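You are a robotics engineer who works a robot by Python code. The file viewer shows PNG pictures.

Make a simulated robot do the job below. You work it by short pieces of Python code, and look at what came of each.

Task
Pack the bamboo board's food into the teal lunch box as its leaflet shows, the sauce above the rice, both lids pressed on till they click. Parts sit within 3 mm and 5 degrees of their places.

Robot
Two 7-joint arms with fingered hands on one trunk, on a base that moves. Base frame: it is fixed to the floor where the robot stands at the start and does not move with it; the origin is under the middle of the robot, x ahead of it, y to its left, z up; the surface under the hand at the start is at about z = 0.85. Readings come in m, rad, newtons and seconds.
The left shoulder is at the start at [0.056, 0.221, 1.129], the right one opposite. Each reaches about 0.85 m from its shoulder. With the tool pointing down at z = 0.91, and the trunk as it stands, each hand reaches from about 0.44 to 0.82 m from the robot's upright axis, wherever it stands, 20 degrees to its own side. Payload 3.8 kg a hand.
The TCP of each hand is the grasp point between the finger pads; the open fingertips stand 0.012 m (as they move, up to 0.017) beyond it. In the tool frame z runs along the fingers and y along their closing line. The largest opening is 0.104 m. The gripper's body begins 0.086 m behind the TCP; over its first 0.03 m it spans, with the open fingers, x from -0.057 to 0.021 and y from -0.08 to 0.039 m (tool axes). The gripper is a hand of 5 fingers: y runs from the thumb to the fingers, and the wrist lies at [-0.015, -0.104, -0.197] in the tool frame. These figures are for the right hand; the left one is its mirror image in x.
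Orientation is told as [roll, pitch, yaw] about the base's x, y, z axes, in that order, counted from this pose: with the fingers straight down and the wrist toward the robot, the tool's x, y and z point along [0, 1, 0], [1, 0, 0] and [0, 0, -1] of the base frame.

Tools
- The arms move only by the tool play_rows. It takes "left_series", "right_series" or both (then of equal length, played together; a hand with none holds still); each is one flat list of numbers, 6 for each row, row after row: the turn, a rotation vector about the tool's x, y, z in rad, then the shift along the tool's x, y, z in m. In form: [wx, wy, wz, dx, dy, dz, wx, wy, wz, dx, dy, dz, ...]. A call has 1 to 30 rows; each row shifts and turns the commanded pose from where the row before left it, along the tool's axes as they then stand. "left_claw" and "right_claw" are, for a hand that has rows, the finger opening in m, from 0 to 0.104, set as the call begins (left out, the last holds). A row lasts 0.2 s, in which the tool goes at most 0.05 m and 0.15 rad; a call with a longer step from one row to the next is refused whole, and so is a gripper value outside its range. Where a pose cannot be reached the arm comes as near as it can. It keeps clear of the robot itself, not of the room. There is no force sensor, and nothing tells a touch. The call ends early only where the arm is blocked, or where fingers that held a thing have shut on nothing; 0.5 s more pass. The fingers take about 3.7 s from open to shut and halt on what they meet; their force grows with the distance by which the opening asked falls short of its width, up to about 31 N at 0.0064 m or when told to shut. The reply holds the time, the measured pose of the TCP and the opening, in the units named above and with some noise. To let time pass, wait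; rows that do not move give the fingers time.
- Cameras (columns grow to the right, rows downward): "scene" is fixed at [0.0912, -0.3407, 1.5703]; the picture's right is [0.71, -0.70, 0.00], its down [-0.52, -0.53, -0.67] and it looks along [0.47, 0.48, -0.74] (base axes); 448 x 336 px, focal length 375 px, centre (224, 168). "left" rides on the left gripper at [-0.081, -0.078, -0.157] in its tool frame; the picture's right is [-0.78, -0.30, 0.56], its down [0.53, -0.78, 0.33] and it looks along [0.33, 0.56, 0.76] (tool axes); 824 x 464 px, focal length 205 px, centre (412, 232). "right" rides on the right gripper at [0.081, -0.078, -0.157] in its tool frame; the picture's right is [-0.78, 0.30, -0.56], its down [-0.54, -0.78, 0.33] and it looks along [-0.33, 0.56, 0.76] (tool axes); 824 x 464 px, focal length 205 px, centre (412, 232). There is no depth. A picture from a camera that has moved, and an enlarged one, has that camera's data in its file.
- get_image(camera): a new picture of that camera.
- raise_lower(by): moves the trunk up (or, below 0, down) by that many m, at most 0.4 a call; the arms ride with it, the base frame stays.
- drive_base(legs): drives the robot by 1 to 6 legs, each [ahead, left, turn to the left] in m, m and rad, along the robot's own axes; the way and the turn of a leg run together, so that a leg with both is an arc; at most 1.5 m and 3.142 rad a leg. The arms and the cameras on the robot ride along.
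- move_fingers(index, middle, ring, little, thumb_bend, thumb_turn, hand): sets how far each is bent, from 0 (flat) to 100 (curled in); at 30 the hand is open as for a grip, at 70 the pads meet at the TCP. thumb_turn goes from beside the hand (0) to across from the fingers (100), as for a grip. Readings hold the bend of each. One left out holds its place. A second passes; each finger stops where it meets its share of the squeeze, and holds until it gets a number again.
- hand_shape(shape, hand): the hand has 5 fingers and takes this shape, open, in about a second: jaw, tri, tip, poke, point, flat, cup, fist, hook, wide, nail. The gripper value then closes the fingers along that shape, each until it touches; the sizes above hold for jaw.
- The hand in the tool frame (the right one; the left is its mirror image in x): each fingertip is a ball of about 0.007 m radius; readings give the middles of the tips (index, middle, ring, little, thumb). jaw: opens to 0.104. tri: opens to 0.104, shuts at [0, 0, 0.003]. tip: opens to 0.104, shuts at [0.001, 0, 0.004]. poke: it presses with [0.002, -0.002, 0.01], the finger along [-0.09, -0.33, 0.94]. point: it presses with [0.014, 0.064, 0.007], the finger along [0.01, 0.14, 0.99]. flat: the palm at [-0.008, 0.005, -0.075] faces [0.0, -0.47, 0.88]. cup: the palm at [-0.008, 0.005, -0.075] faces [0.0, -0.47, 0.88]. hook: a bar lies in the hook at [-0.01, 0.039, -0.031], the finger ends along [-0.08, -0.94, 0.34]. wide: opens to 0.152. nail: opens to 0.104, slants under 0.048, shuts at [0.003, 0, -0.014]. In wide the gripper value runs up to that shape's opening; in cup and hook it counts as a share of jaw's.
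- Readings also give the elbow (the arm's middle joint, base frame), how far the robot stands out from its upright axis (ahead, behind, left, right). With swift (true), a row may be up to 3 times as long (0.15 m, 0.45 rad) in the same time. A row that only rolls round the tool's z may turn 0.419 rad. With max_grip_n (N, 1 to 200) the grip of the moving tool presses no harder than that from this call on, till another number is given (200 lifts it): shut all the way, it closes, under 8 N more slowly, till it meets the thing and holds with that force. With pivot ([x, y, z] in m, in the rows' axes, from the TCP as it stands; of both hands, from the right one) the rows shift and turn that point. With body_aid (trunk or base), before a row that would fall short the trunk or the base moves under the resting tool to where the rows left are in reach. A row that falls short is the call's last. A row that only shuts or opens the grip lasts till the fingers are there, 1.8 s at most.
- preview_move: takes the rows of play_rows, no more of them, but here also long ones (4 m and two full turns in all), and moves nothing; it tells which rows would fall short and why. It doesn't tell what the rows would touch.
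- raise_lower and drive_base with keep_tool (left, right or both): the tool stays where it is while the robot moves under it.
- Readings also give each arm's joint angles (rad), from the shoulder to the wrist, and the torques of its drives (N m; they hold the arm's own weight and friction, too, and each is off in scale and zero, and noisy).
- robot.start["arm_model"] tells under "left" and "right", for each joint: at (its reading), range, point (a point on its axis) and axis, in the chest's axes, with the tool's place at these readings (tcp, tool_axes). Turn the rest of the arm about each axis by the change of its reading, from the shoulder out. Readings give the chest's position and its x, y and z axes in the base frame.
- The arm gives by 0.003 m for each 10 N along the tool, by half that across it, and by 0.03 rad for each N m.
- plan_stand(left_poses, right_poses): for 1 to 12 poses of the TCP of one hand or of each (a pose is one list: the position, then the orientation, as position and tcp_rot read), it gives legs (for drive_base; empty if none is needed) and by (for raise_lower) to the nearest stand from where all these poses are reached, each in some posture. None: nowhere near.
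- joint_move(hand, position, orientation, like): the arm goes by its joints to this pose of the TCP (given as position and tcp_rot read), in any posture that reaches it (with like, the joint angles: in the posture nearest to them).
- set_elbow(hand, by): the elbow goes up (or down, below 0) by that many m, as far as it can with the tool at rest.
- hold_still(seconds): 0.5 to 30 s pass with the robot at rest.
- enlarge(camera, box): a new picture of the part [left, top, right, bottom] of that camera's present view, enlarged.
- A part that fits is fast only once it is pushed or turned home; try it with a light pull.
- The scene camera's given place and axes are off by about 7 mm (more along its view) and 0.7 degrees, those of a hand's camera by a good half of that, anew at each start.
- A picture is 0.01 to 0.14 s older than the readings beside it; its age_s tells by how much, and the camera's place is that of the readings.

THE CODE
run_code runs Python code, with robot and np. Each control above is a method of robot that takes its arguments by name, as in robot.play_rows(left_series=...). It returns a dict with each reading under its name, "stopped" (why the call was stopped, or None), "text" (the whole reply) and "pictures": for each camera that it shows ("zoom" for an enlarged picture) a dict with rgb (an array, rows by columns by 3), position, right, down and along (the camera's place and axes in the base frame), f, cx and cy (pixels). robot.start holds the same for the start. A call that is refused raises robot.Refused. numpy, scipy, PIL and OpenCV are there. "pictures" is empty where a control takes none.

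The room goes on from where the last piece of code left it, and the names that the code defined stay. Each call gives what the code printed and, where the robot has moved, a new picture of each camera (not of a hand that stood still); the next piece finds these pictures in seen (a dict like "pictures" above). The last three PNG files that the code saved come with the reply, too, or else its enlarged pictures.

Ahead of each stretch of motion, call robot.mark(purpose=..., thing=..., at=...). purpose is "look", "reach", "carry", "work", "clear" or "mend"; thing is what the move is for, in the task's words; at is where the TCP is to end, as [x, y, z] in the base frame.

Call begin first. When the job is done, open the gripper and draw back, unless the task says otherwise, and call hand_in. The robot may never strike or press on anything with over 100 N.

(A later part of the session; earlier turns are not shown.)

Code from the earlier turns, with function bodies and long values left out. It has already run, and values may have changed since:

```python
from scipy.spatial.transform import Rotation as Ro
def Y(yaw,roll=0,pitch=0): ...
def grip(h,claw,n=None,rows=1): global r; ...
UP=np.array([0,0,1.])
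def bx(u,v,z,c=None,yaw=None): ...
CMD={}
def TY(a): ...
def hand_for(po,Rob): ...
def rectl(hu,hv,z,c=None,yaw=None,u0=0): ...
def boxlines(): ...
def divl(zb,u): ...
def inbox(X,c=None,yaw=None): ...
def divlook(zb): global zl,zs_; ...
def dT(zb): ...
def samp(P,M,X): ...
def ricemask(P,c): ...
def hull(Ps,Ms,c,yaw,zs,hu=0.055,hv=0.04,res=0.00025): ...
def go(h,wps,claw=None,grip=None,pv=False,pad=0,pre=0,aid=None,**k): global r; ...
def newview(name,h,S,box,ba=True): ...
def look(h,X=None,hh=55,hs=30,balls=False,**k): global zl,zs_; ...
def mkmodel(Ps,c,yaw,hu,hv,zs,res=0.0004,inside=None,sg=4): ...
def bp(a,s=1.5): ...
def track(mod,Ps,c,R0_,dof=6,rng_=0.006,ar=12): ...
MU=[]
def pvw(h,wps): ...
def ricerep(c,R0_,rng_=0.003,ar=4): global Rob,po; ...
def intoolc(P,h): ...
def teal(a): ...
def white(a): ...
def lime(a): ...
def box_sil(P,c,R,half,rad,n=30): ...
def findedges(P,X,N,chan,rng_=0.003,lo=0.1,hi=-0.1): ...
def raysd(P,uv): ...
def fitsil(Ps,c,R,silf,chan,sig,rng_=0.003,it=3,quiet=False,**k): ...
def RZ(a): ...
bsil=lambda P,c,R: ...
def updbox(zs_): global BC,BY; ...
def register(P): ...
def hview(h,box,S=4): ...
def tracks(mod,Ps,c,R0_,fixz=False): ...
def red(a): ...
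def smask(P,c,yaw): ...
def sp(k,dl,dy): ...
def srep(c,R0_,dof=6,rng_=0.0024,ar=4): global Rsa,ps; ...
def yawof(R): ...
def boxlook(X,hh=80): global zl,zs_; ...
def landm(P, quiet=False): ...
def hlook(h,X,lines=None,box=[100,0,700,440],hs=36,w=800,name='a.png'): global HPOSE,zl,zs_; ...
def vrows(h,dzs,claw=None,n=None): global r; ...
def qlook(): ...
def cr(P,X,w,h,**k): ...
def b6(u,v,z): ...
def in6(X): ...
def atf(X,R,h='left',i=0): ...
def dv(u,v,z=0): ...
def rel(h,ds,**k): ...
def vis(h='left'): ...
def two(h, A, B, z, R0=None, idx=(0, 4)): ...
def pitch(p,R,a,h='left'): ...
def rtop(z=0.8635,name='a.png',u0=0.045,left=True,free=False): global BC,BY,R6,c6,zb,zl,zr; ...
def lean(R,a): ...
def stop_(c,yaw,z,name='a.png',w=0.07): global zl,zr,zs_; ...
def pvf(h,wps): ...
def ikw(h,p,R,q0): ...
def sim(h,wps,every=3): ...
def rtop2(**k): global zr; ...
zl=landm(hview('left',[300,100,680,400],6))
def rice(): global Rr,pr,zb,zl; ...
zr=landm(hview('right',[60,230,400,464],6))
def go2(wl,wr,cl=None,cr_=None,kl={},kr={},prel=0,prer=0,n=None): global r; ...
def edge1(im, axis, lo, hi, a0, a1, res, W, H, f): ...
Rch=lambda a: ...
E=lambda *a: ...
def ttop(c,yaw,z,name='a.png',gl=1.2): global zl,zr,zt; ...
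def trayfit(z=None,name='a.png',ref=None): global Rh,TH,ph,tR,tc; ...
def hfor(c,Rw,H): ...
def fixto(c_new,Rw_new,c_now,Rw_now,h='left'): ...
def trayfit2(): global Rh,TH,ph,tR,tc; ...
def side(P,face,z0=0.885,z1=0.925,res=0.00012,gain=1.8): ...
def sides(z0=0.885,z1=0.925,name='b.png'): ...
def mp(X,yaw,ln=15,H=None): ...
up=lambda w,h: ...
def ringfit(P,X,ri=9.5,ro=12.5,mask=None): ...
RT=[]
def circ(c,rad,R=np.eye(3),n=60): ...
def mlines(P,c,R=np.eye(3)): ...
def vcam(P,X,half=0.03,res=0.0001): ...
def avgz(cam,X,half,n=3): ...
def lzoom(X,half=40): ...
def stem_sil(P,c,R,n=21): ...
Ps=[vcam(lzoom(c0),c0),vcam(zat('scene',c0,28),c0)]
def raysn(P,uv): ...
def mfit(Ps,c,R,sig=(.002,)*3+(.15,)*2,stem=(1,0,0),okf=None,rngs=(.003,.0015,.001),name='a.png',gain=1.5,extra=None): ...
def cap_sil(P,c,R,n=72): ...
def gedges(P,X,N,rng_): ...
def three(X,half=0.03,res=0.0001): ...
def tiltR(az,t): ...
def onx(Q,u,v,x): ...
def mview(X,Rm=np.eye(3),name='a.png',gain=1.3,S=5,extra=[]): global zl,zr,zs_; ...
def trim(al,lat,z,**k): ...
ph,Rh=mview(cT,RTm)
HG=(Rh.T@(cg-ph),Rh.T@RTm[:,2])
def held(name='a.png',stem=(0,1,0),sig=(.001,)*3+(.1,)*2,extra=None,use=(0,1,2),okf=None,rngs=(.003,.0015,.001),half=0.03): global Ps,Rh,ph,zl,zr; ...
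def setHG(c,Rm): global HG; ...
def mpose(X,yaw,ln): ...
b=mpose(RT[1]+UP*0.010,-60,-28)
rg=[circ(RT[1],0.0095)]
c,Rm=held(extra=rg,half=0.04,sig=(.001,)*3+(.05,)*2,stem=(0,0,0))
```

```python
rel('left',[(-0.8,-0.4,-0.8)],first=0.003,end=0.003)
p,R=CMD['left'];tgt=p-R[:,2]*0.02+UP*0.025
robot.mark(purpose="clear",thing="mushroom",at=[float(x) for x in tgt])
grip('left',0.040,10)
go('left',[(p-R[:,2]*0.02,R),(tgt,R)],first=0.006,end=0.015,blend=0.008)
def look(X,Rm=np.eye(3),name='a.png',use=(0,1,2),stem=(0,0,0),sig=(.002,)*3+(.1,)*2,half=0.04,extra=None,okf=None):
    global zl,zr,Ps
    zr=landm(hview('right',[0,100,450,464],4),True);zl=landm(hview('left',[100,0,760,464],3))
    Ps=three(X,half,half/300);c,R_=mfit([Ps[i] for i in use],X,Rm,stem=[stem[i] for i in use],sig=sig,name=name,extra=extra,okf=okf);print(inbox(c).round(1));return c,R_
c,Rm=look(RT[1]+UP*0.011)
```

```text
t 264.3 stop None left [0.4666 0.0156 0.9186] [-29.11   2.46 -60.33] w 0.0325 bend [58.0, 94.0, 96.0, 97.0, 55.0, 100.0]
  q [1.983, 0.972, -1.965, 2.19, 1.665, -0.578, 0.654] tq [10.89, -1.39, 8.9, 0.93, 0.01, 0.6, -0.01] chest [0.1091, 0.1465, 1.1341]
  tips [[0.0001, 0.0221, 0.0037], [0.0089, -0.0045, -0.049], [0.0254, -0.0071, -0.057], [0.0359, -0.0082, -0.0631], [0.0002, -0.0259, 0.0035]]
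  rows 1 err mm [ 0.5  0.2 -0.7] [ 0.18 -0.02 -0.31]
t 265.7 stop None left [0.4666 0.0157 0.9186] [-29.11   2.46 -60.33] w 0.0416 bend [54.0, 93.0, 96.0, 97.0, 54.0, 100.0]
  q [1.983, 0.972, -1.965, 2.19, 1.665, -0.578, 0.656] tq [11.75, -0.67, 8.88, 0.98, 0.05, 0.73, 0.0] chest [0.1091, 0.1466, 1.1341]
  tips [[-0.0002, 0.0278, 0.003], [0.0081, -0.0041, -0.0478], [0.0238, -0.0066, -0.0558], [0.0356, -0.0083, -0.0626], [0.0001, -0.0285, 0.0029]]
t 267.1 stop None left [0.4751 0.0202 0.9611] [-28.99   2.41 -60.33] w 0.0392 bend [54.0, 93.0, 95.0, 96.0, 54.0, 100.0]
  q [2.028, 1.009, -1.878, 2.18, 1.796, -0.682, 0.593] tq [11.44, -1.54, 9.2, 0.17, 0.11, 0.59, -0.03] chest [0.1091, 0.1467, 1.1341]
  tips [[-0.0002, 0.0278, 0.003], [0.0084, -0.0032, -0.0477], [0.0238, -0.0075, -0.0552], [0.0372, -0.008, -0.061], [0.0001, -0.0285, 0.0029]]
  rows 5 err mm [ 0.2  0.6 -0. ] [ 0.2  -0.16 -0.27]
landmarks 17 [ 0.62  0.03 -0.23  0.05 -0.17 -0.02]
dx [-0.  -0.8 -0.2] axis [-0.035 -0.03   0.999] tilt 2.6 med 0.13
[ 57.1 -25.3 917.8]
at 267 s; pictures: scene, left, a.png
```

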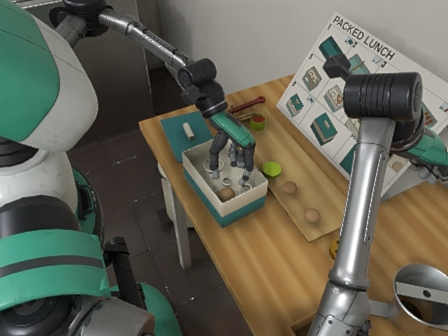

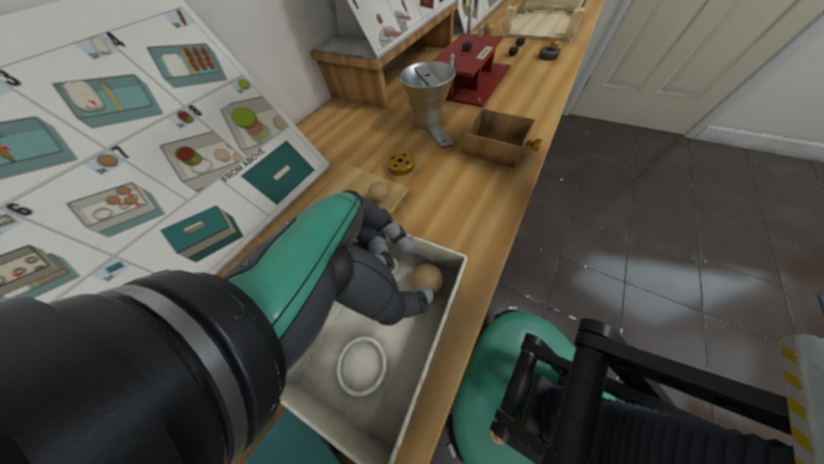

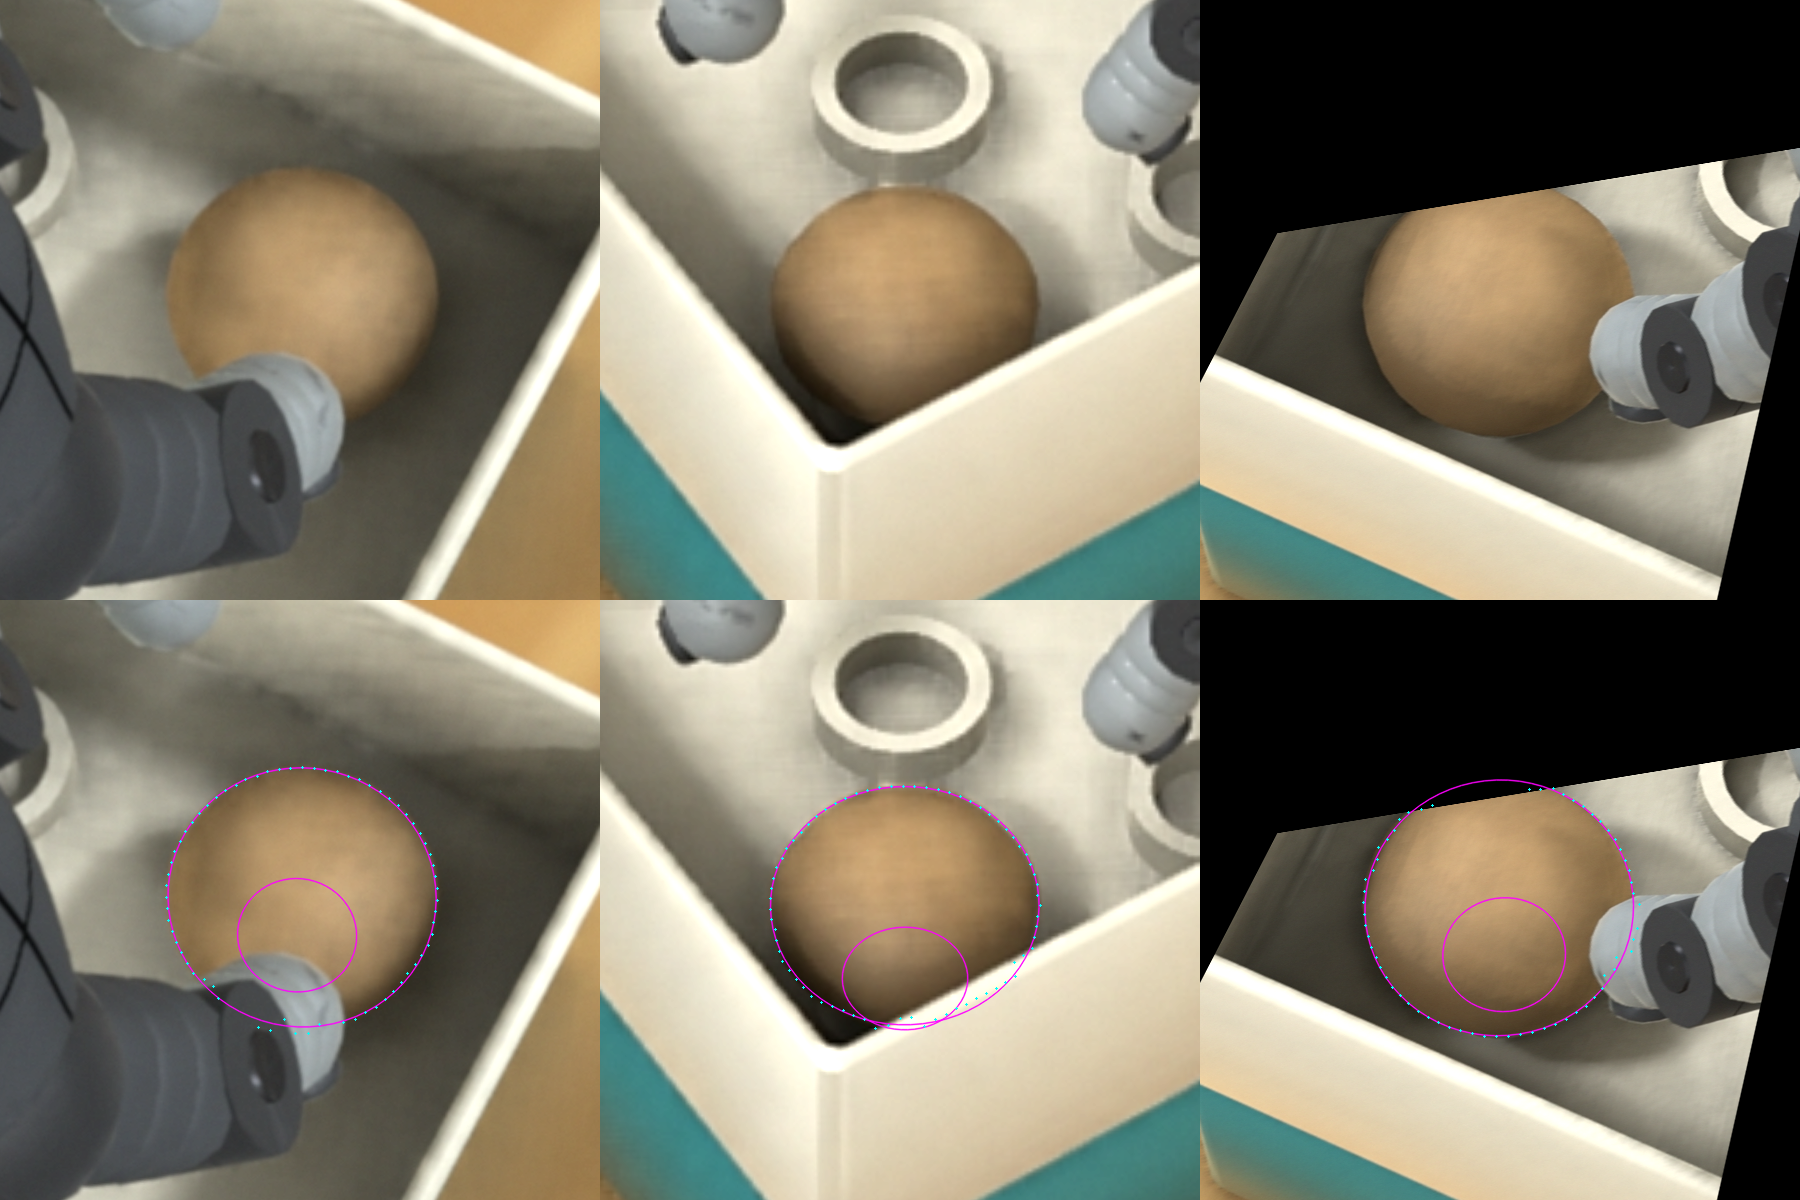

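```python
HT=np.array([0,-0.0013,0.0035])
a=mp(MU[0]-UP*0.0022,-62,-5,H=HT)
robot.mark(purpose="reach",thing="mushroom",at=[float(x) for x in a[0]])
go('left',[mp(bx(0.085,0.09,0.975),-61,-10,H=HT),up(a,0.04),a],claw=0.046,blend=0.03,end=0.005)
ph,Rh=mview(MU[0])
```

```text
t 269.7 stop None left [ 0.6079 -0.0545  0.8806] [ -5.1   -0.06 -62.11] w 0.0442 bend [52.0, 93.0, 95.0, 96.0, 53.0, 100.0]
  q [1.936, 0.567, -1.981, 1.679, 1.471, -0.637, 0.541] tq [16.04, 0.12, 10.17, 0.7, -0.18, 0.54, 0.07] chest [0.1091, 0.1458, 1.1364]
  tips [[-0.0001, 0.0305, 0.0043], [0.0084, -0.0032, -0.0477], [0.0238, -0.0075, -0.0552], [0.0372, -0.008, -0.061], [0.0, -0.0311, 0.0032]]
  rows 11 err mm [0.9 0.1 0.8] [-0.05  0.03 -0.07]
landmarks 13 [ 0.07  0.39  0.45  0.42 -0.32 -0.02]
vis-cmd [ 0.4 -0.2  0.7] [-0.04  0.04 -0.1 ]
[32.2  0.1 -2.3]
[-29.4   0.2  -1.2]
at 270 s; pictures: scene, left, a.png
```

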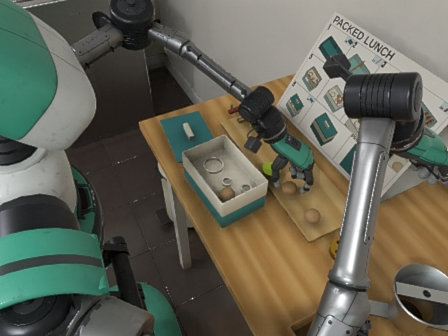

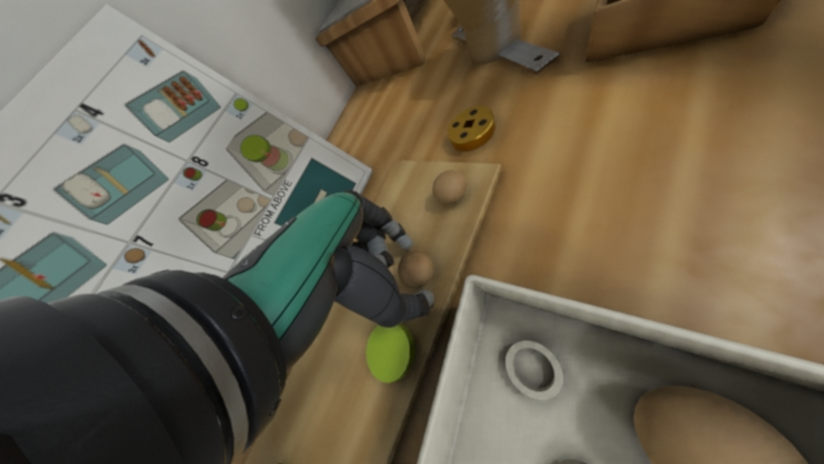

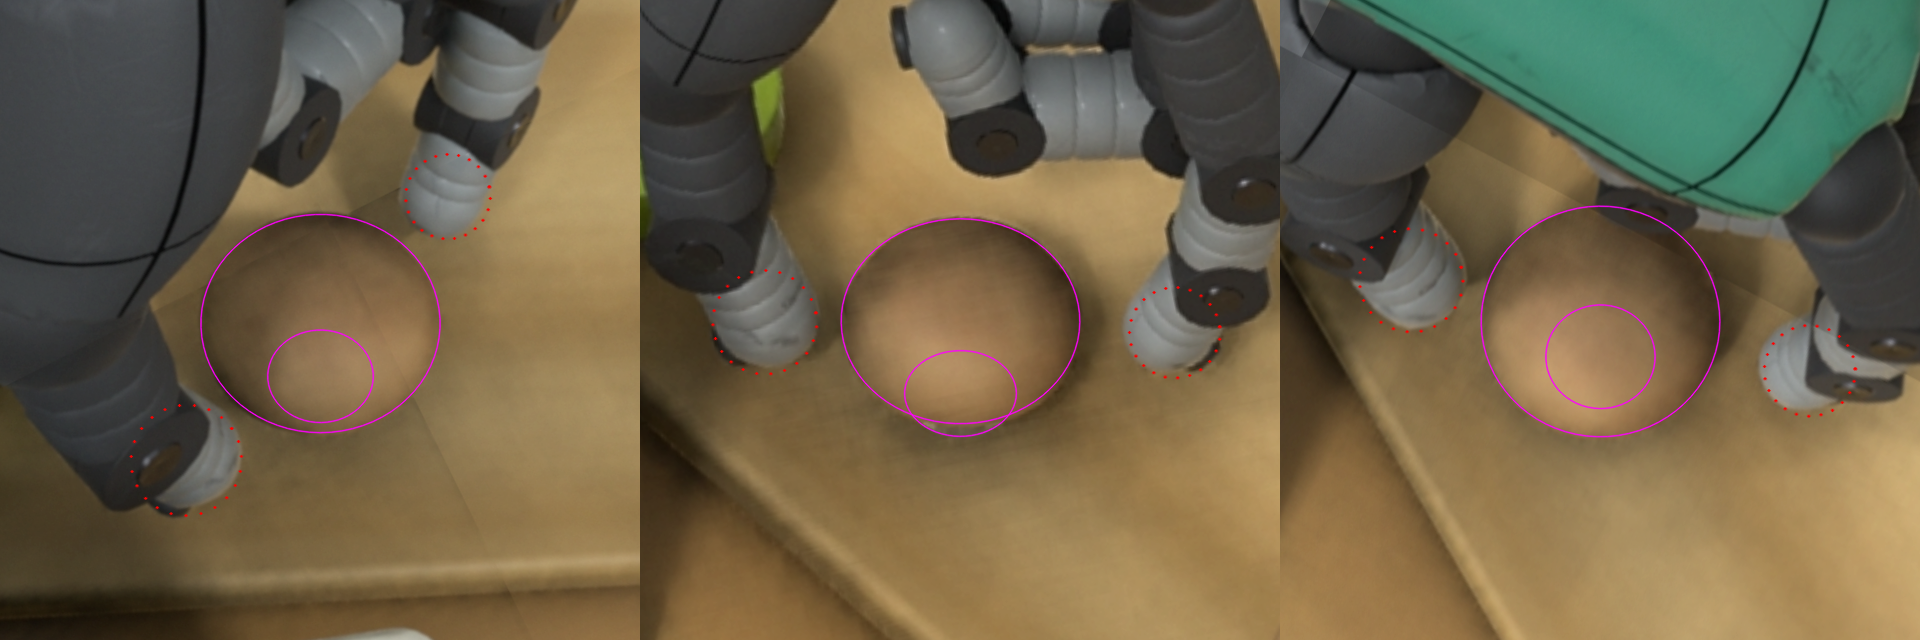

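```python
HG=(Rh.T@(MU[0]-ph),Rh.T@UP)
grip('left',0.0325,2.5)
c,Rm=held()
```

```text
t 271.0 stop None left [ 0.6078 -0.0545  0.8811] [ -4.98  -0.06 -62.11] w 0.0332 bend [58.0, 96.0, 97.0, 99.0, 56.0, 100.0]
  q [1.937, 0.567, -1.981, 1.679, 1.471, -0.637, 0.541] tq [15.61, 0.12, 9.29, -0.45, -0.23, 0.55, 0.08] chest [0.109, 0.1458, 1.1365]
  tips [[0.0006, 0.0218, 0.0043], [0.0085, -0.0038, -0.0512], [0.0246, -0.0057, -0.0591], [0.0358, -0.0084, -0.0655], [-0.0003, -0.0255, 0.0029]]
landmarks 13 [ 0.65  0.63  0.05  0.39 -0.36 -0.13]
vis-cmd [ 0.3 -0.2  1.3]
dx [ 0.8 -0.5 -1.3] axis [-0.062 -0.025  0.998] tilt 3.9 med 0.16
in hand [ 0.3 -0.9  3.2] [-0.154 -0.006 -0.988] cap [ 91.8 129.3 877.9] stem [ 91.2 130.2 861. ]
at 271 s; pictures: scene, left, a.png
```

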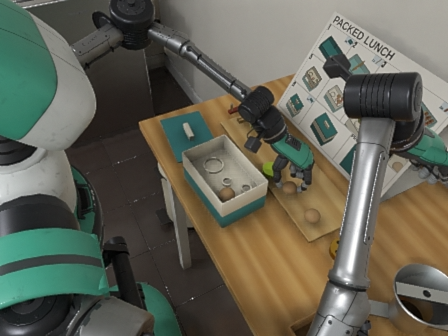

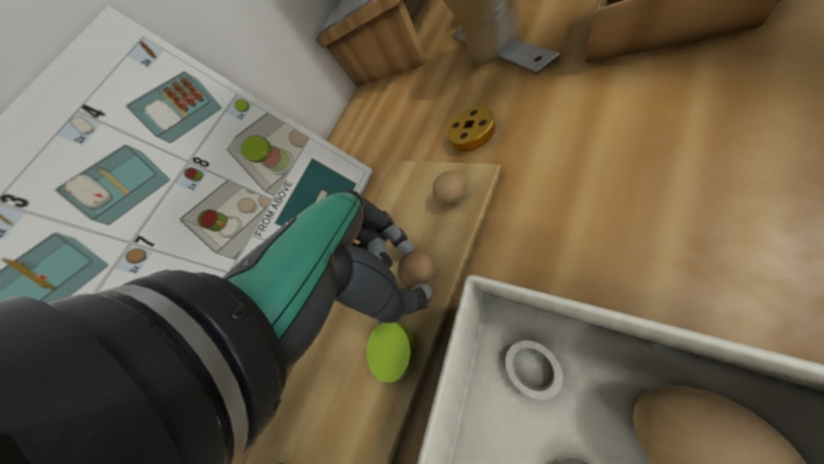

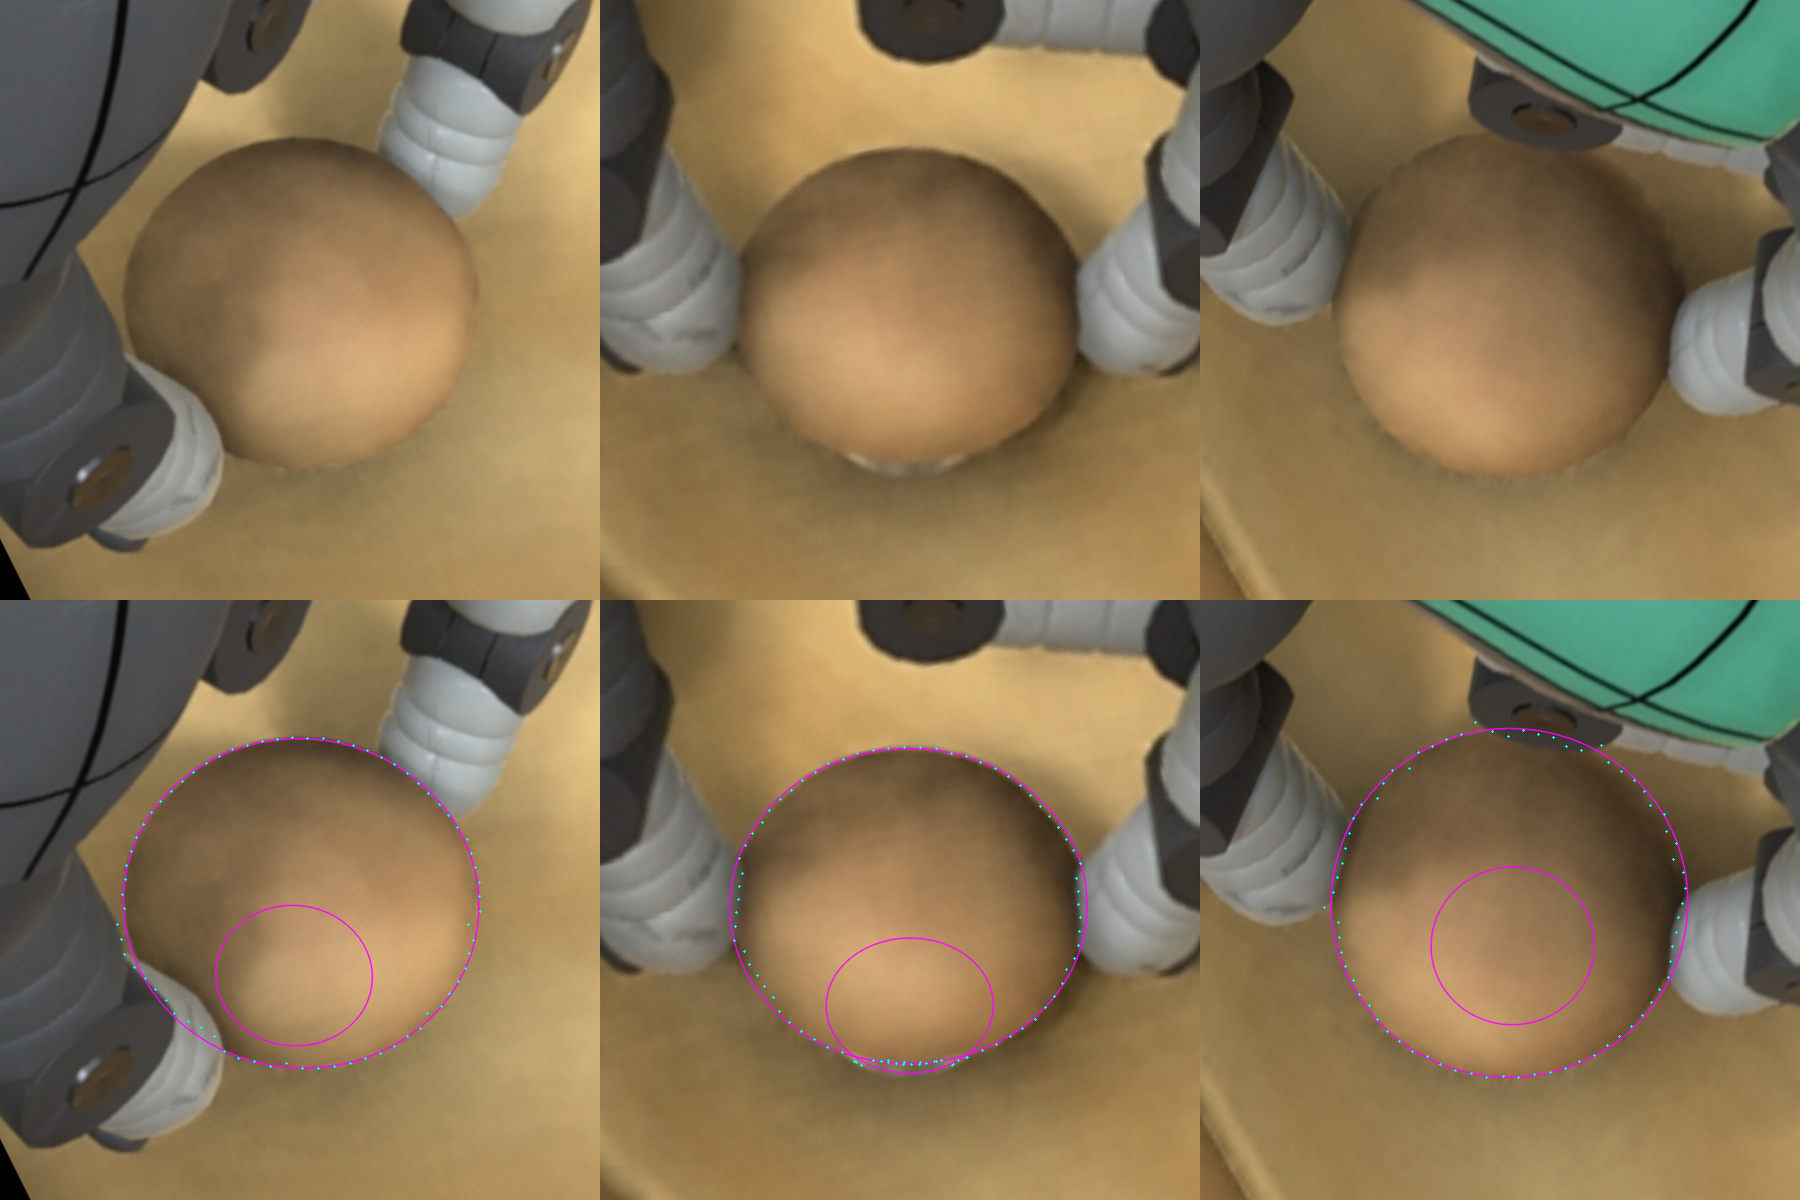

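```python
setHG(c,np.eye(3))
b=mpose(RT[2]+UP*0.011,-62,-5)
robot.mark(purpose="carry",thing="mushroom",at=[float(x) for x in b[0]])
go('left',[up(CMD['left'],0.03),mpose(bx(0.062,0.085,0.982),-62,-5),up(b,0.062),up(b,0.012)],blend=0.025,first=0.007,end=0.006,step=0.035)
rg=[circ(RT[2],0.0095)]
c,Rm=held(extra=rg,half=0.04,use=(0,1),sig=(.001,)*3+(.04,)*2);print(inbox(RT[2]))
```

```text
t 274.1 stop None left [0.5    0.0502 0.9338] [ -5.1   -0.06 -62.11] w 0.0312 bend [57.0, 94.0, 96.0, 97.0, 58.0, 100.0]
  q [2.169, 0.981, -2.023, 2.307, 1.316, -0.787, 0.785] tq [10.47, -1.6, 8.62, 0.49, -0.39, 0.4, 0.08] chest [0.1097, 0.1457, 1.1362]
  tips [[0.0003, 0.0232, 0.0044], [0.0081, -0.0032, -0.0486], [0.025, -0.0066, -0.0568], [0.0356, -0.0079, -0.0637], [-0.0003, -0.0255, 0.0029]]
  rows 13 err mm [0.4 1.2 0.8] [-0.02  0.03 -0.06]
landmarks 16 [-0.55  0.34  0.82 -0.01  0.03  0.6 ]
vis-cmd [0.6 1.1 0.2]
dx [ 0.2 -0.2 -0.4] axis [-0.063 -0.031  0.998] tilt 4.0 med 0.12
in hand [ 0.4 -0.6  3.6] [-0.158 -0.002 -0.988] cap [ 15.3   1.1 929.9] stem [ 14.5   2.1 912.9]
[ 16.3077   0.5194 907.0303]
at 274 s; pictures: scene, left, a.png
```

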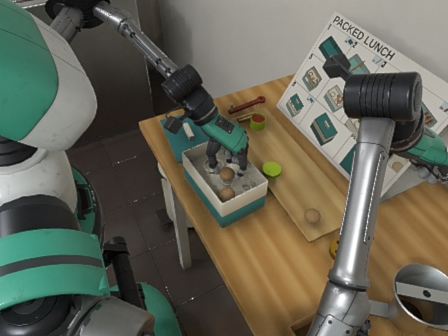

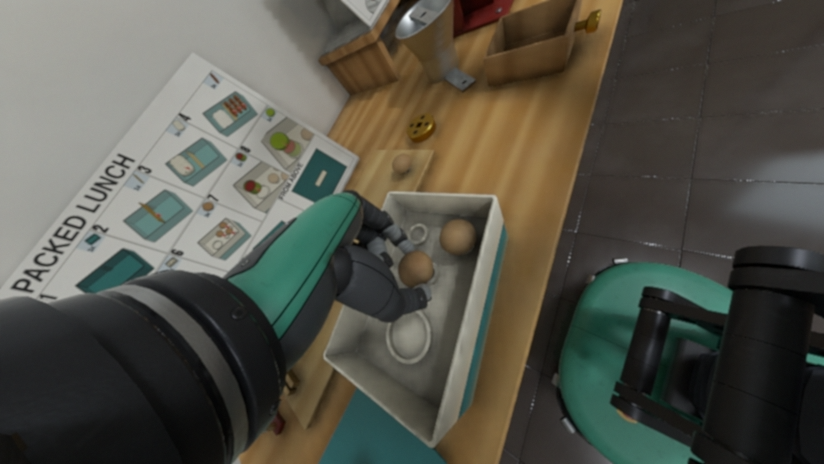

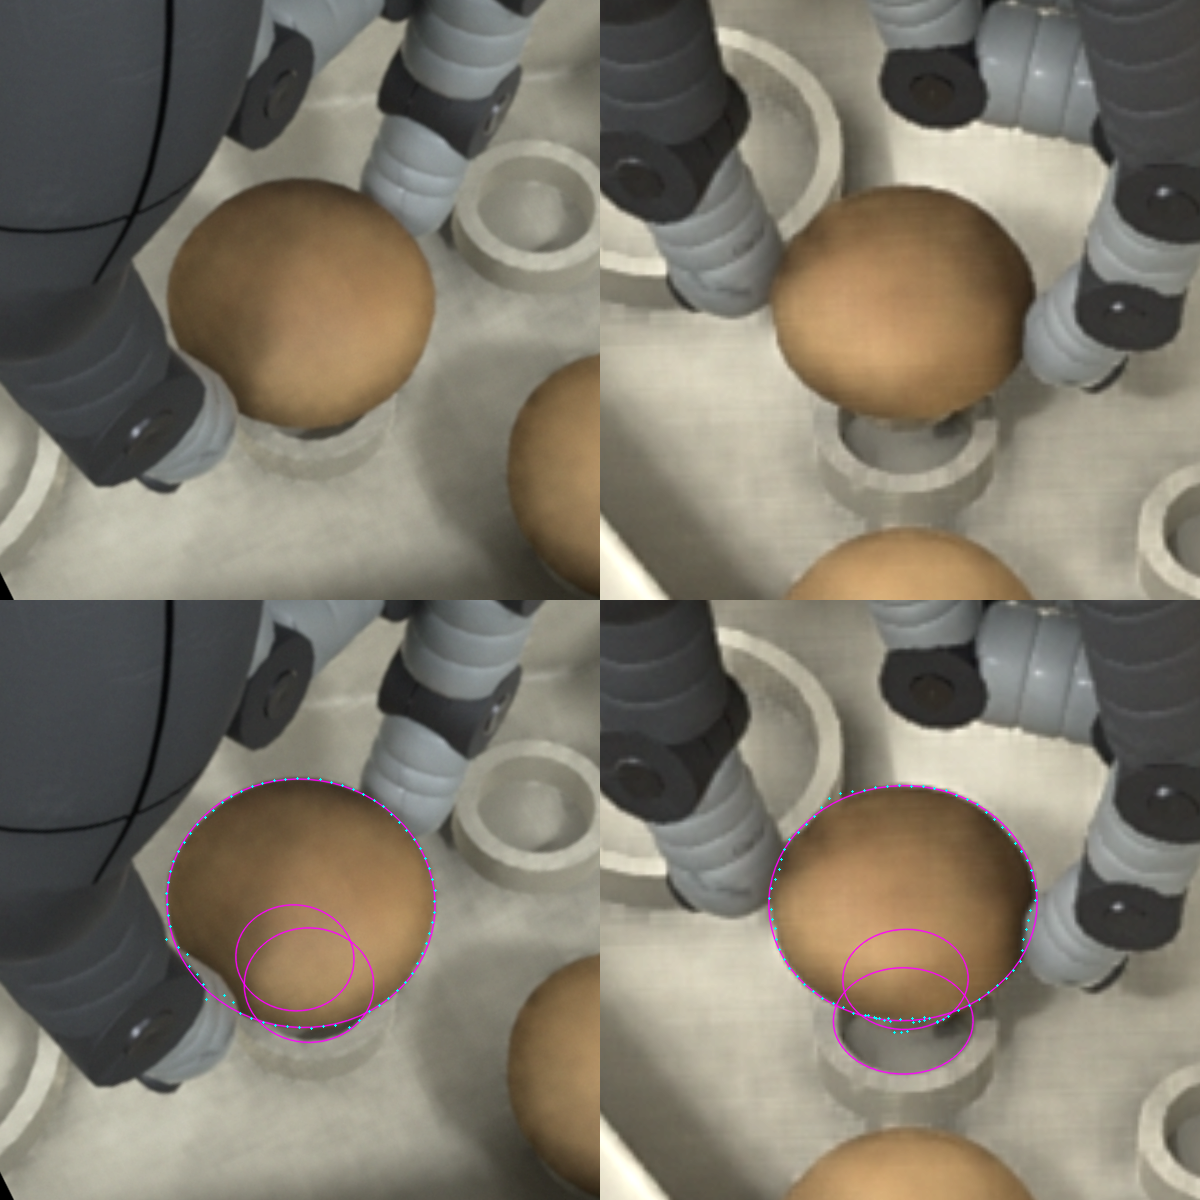

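```python
setHG(c,np.eye(3))
rel('left',[(1.0,-0.8,-4.3)],first=0.005,end=0.004)
c,Rm=held(extra=rg,half=0.03,use=(0,1),sig=(.001,)*3+(.1,)*2,stem=(0,0,0))
```

```text
t 274.7 stop None left [0.4989 0.0483 0.93  ] [ -4.98  -0.06 -62.11] w 0.0312 bend [57.0, 94.0, 96.0, 97.0, 58.0, 100.0]
  q [2.161, 0.972, -2.025, 2.307, 1.299, -0.784, 0.799] tq [10.4, -1.3, 8.24, 0.24, -0.42, 0.4, 0.06] chest [0.1097, 0.1457, 1.1362]
  tips [[0.0003, 0.0232, 0.0044], [0.0081, -0.0032, -0.0486], [0.025, -0.0066, -0.0568], [0.0356, -0.0079, -0.0637], [-0.0003, -0.0255, 0.0029]]
  rows 2 err mm [0.4 0.4 1. ] [ 0.03  0.01 -0.04]
landmarks 17 [ 0.39  0.46  0.66  0.05 -0.21  0.22]
vis-cmd [0.3 0.1 0.9]
dx [-0.1  0.1  0.5] axis [-0.059 -0.043  0.997] tilt 4.2 med 0.17
in hand [ 0.4 -0.7  3.2] [-0.159  0.011 -0.987] cap [ 17.2   0.2 926.7] stem [ 16.3   1.1 909.7]
at 275 s; pictures: scene, left, a.png
```

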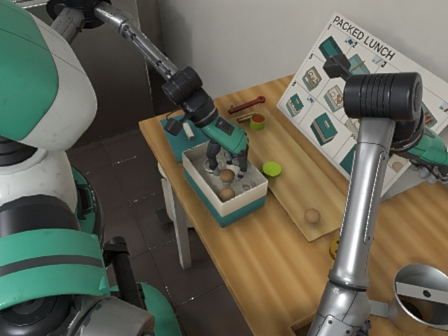

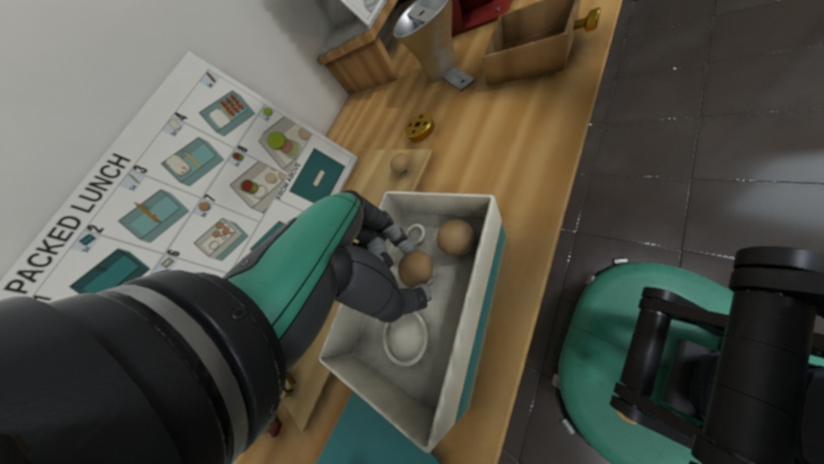

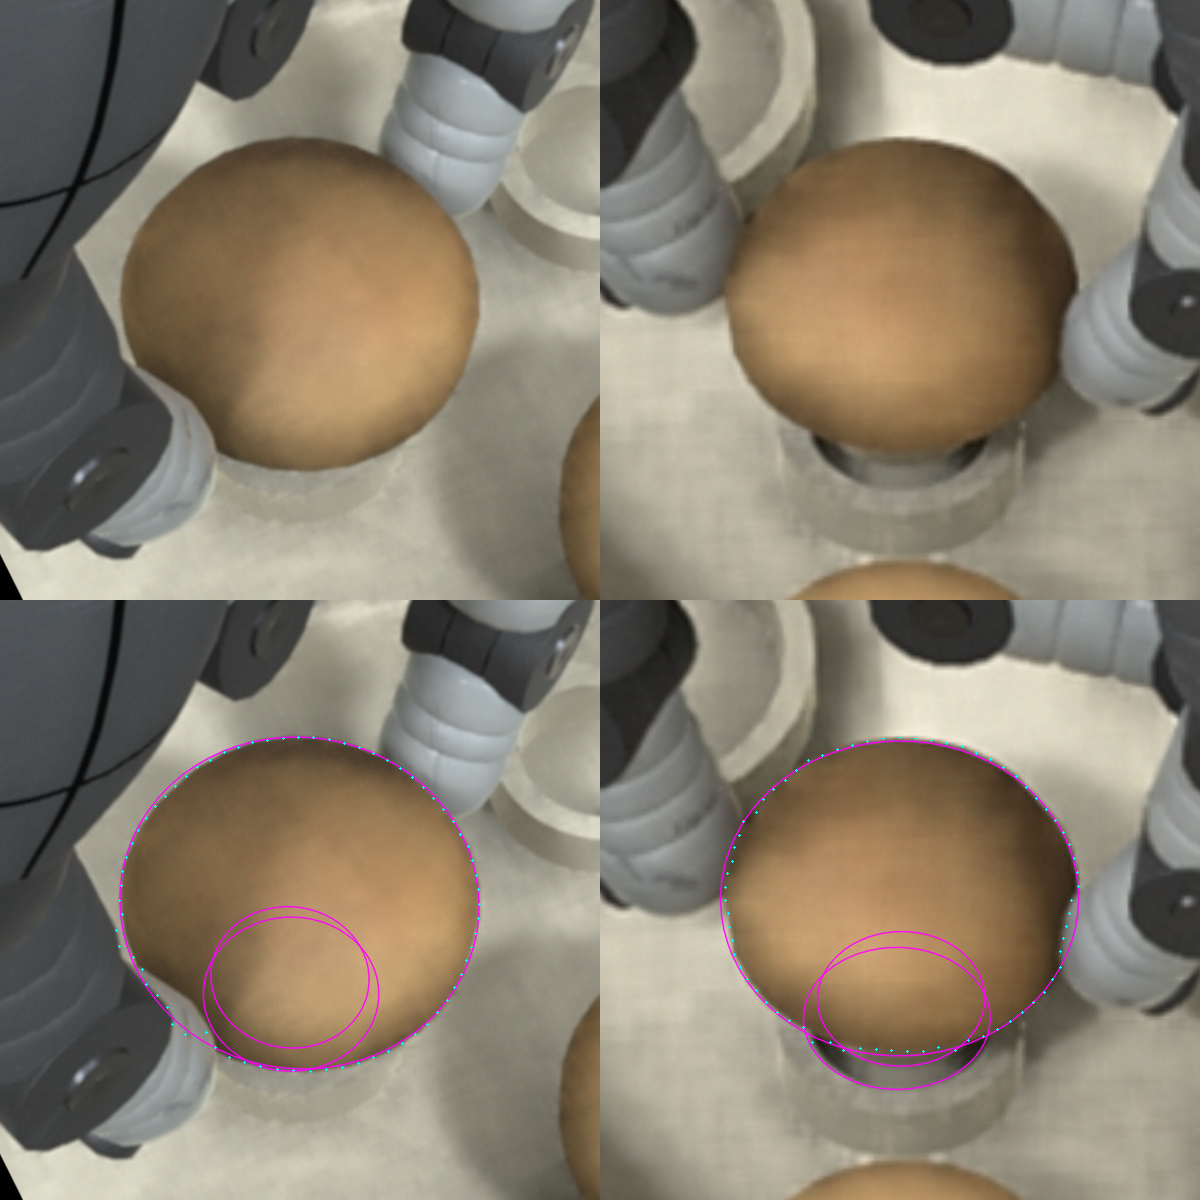

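```python
rel('left',[(-0.5,-0.1,-1.5),(0,0,-6.3)],first=0.003,end=0.003,blend=0.0005)
c,Rm=held(extra=rg,half=0.03,use=(0,1),sig=(.001,)*3+(.1,)*2,stem=(0,0,0))
```

```text
t 275.8 stop None left [0.5    0.0486 0.9209] [ -4.98  -0.17 -62.11] w 0.0312 bend [57.0, 94.0, 96.0, 97.0, 58.0, 100.0]
  q [2.14, 0.97, -2.033, 2.306, 1.265, -0.773, 0.812] tq [10.44, -1.87, 8.68, 0.29, -0.37, 0.47, 0.02] chest [0.1096, 0.1457, 1.1362]
  tips [[0.0003, 0.0232, 0.0044], [0.0081, -0.0032, -0.0486], [0.025, -0.0066, -0.0568], [0.0356, -0.0079, -0.0637], [-0.0003, -0.0255, 0.0029]]
  rows 3 err mm [ 1.3 -0.4 -0.1] [-0.05 -0.06 -0.09]
landmarks 16 [ 0.03  0.44  0.34  0.26 -0.14 -0.21]
vis-cmd [ 0.9 -0.4 -0.1]
dx [-0.1  0.   0.2] axis [-0.071 -0.035  0.997] tilt 4.6 med 0.12
in hand [ 0.3 -0.7  3.4] [-0.166 -0.001 -0.986] cap [ 17.2   0.8 917.7] stem [ 16.3   1.8 900.7]
at 276 s; pictures: scene, left, a.png
```

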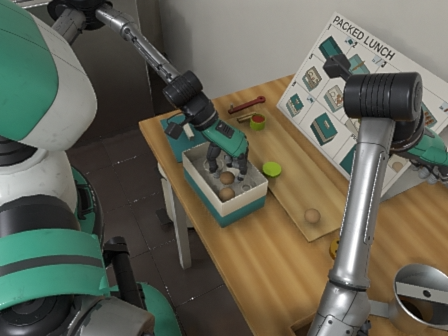

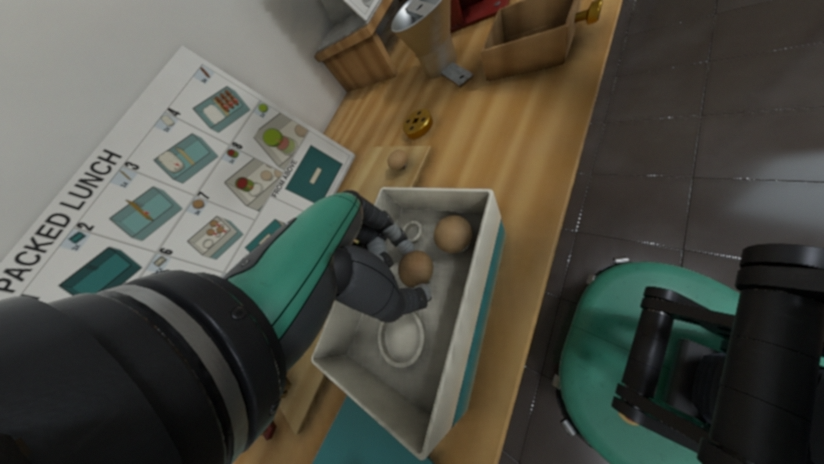

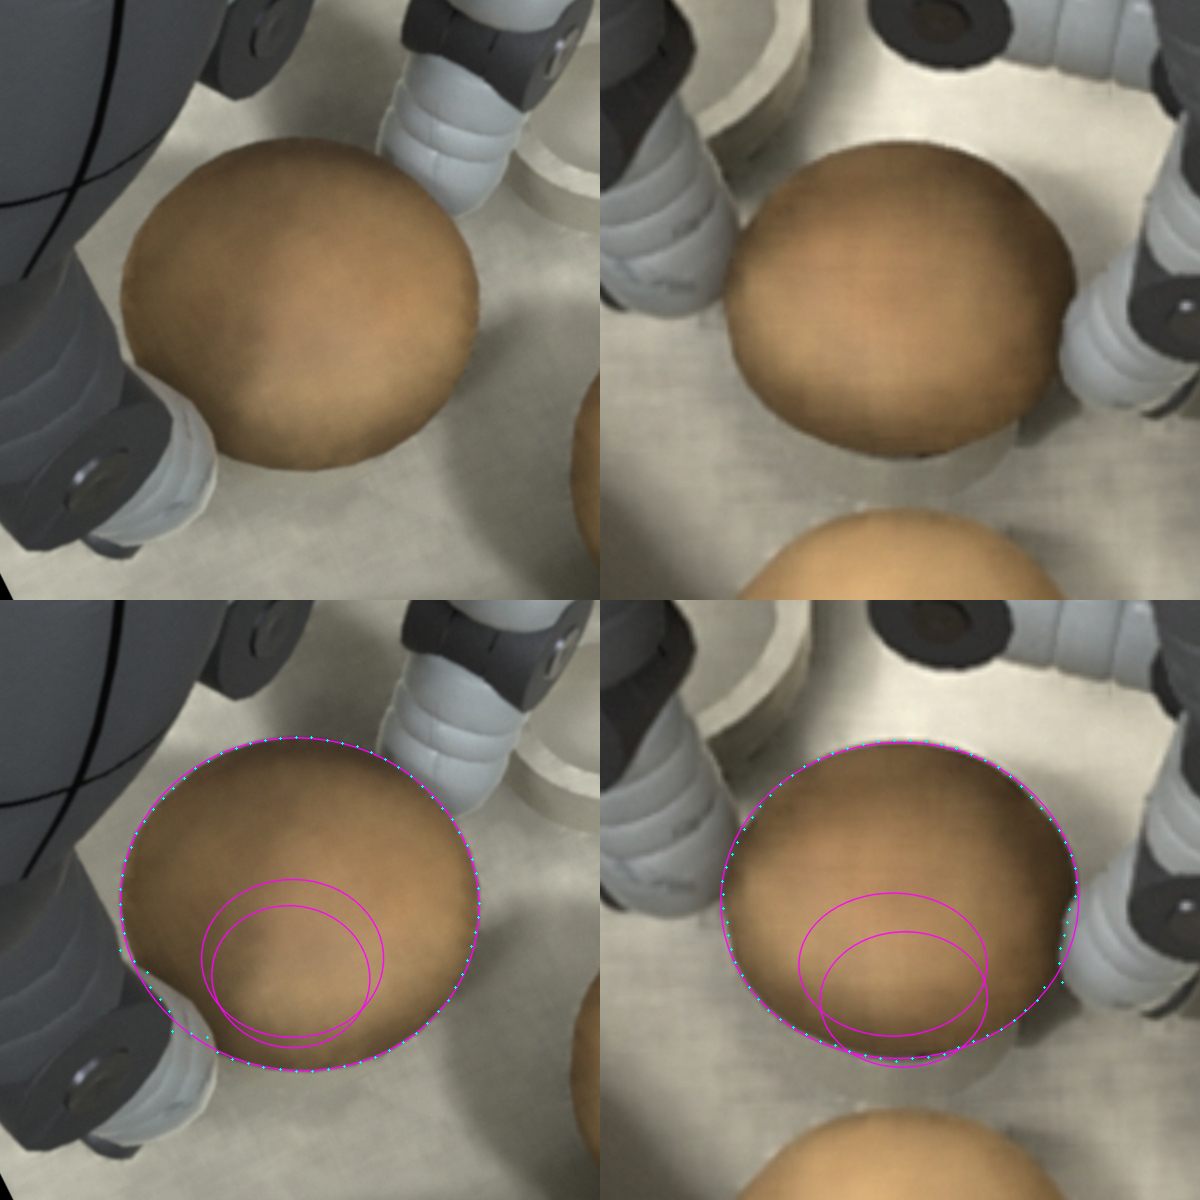

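```python
p,R=CMD['left'];tgt=p+UP*0.042
robot.mark(purpose="clear",thing="mushroom",at=[float(x) for x in tgt])
go('left',[(tgt,R)],claw=0.046,grip=10,pre=3,first=0.008,end=0.015)
c,Rm=look(RT[2]+UP*0.011,use=(0,1))
c,Rm=look(RT[1]+UP*0.011,name='b.png')
```

```text
t 278.6 stop None left [0.4975 0.0491 0.9643] [ -4.98  -0.17 -62.11] w 0.0435 bend [52.0, 93.0, 95.0, 96.0, 53.0, 100.0]
  q [2.244, 0.981, -1.99, 2.306, 1.433, -0.827, 0.747] tq [10.27, -2.0, 8.45, -0.66, -0.31, 0.45, 0.02] chest [0.1098, 0.1457, 1.1357]
  tips [[-0.0001, 0.03, 0.0037], [0.0078, -0.0041, -0.0462], [0.0246, -0.0067, -0.0559], [0.037, -0.0082, -0.0622], [0.0003, -0.0305, 0.0033]]
  rows 7 err mm [-0.8  0.3  1.4] [-0.01 -0.03 -0.08]
landmarks 16 [ 0.17  0.26  0.17 -0.09 -0.17  0.29]
dx [ 0.4 -1.1 -0.4] axis [-0.066 -0.041  0.997] tilt 4.5 med 0.12
[ 17.3   1.1 917.6]
landmarks 16 [ 0.17  0.25  0.17 -0.09 -0.17  0.29]
dx [-0.1 -0.7 -0.4] axis [-0.057 -0.016  0.998] tilt 3.4 med 0.14
[ 57.1 -25.4 917.6]
at 279 s; pictures: scene, left, a.png, b.png
```

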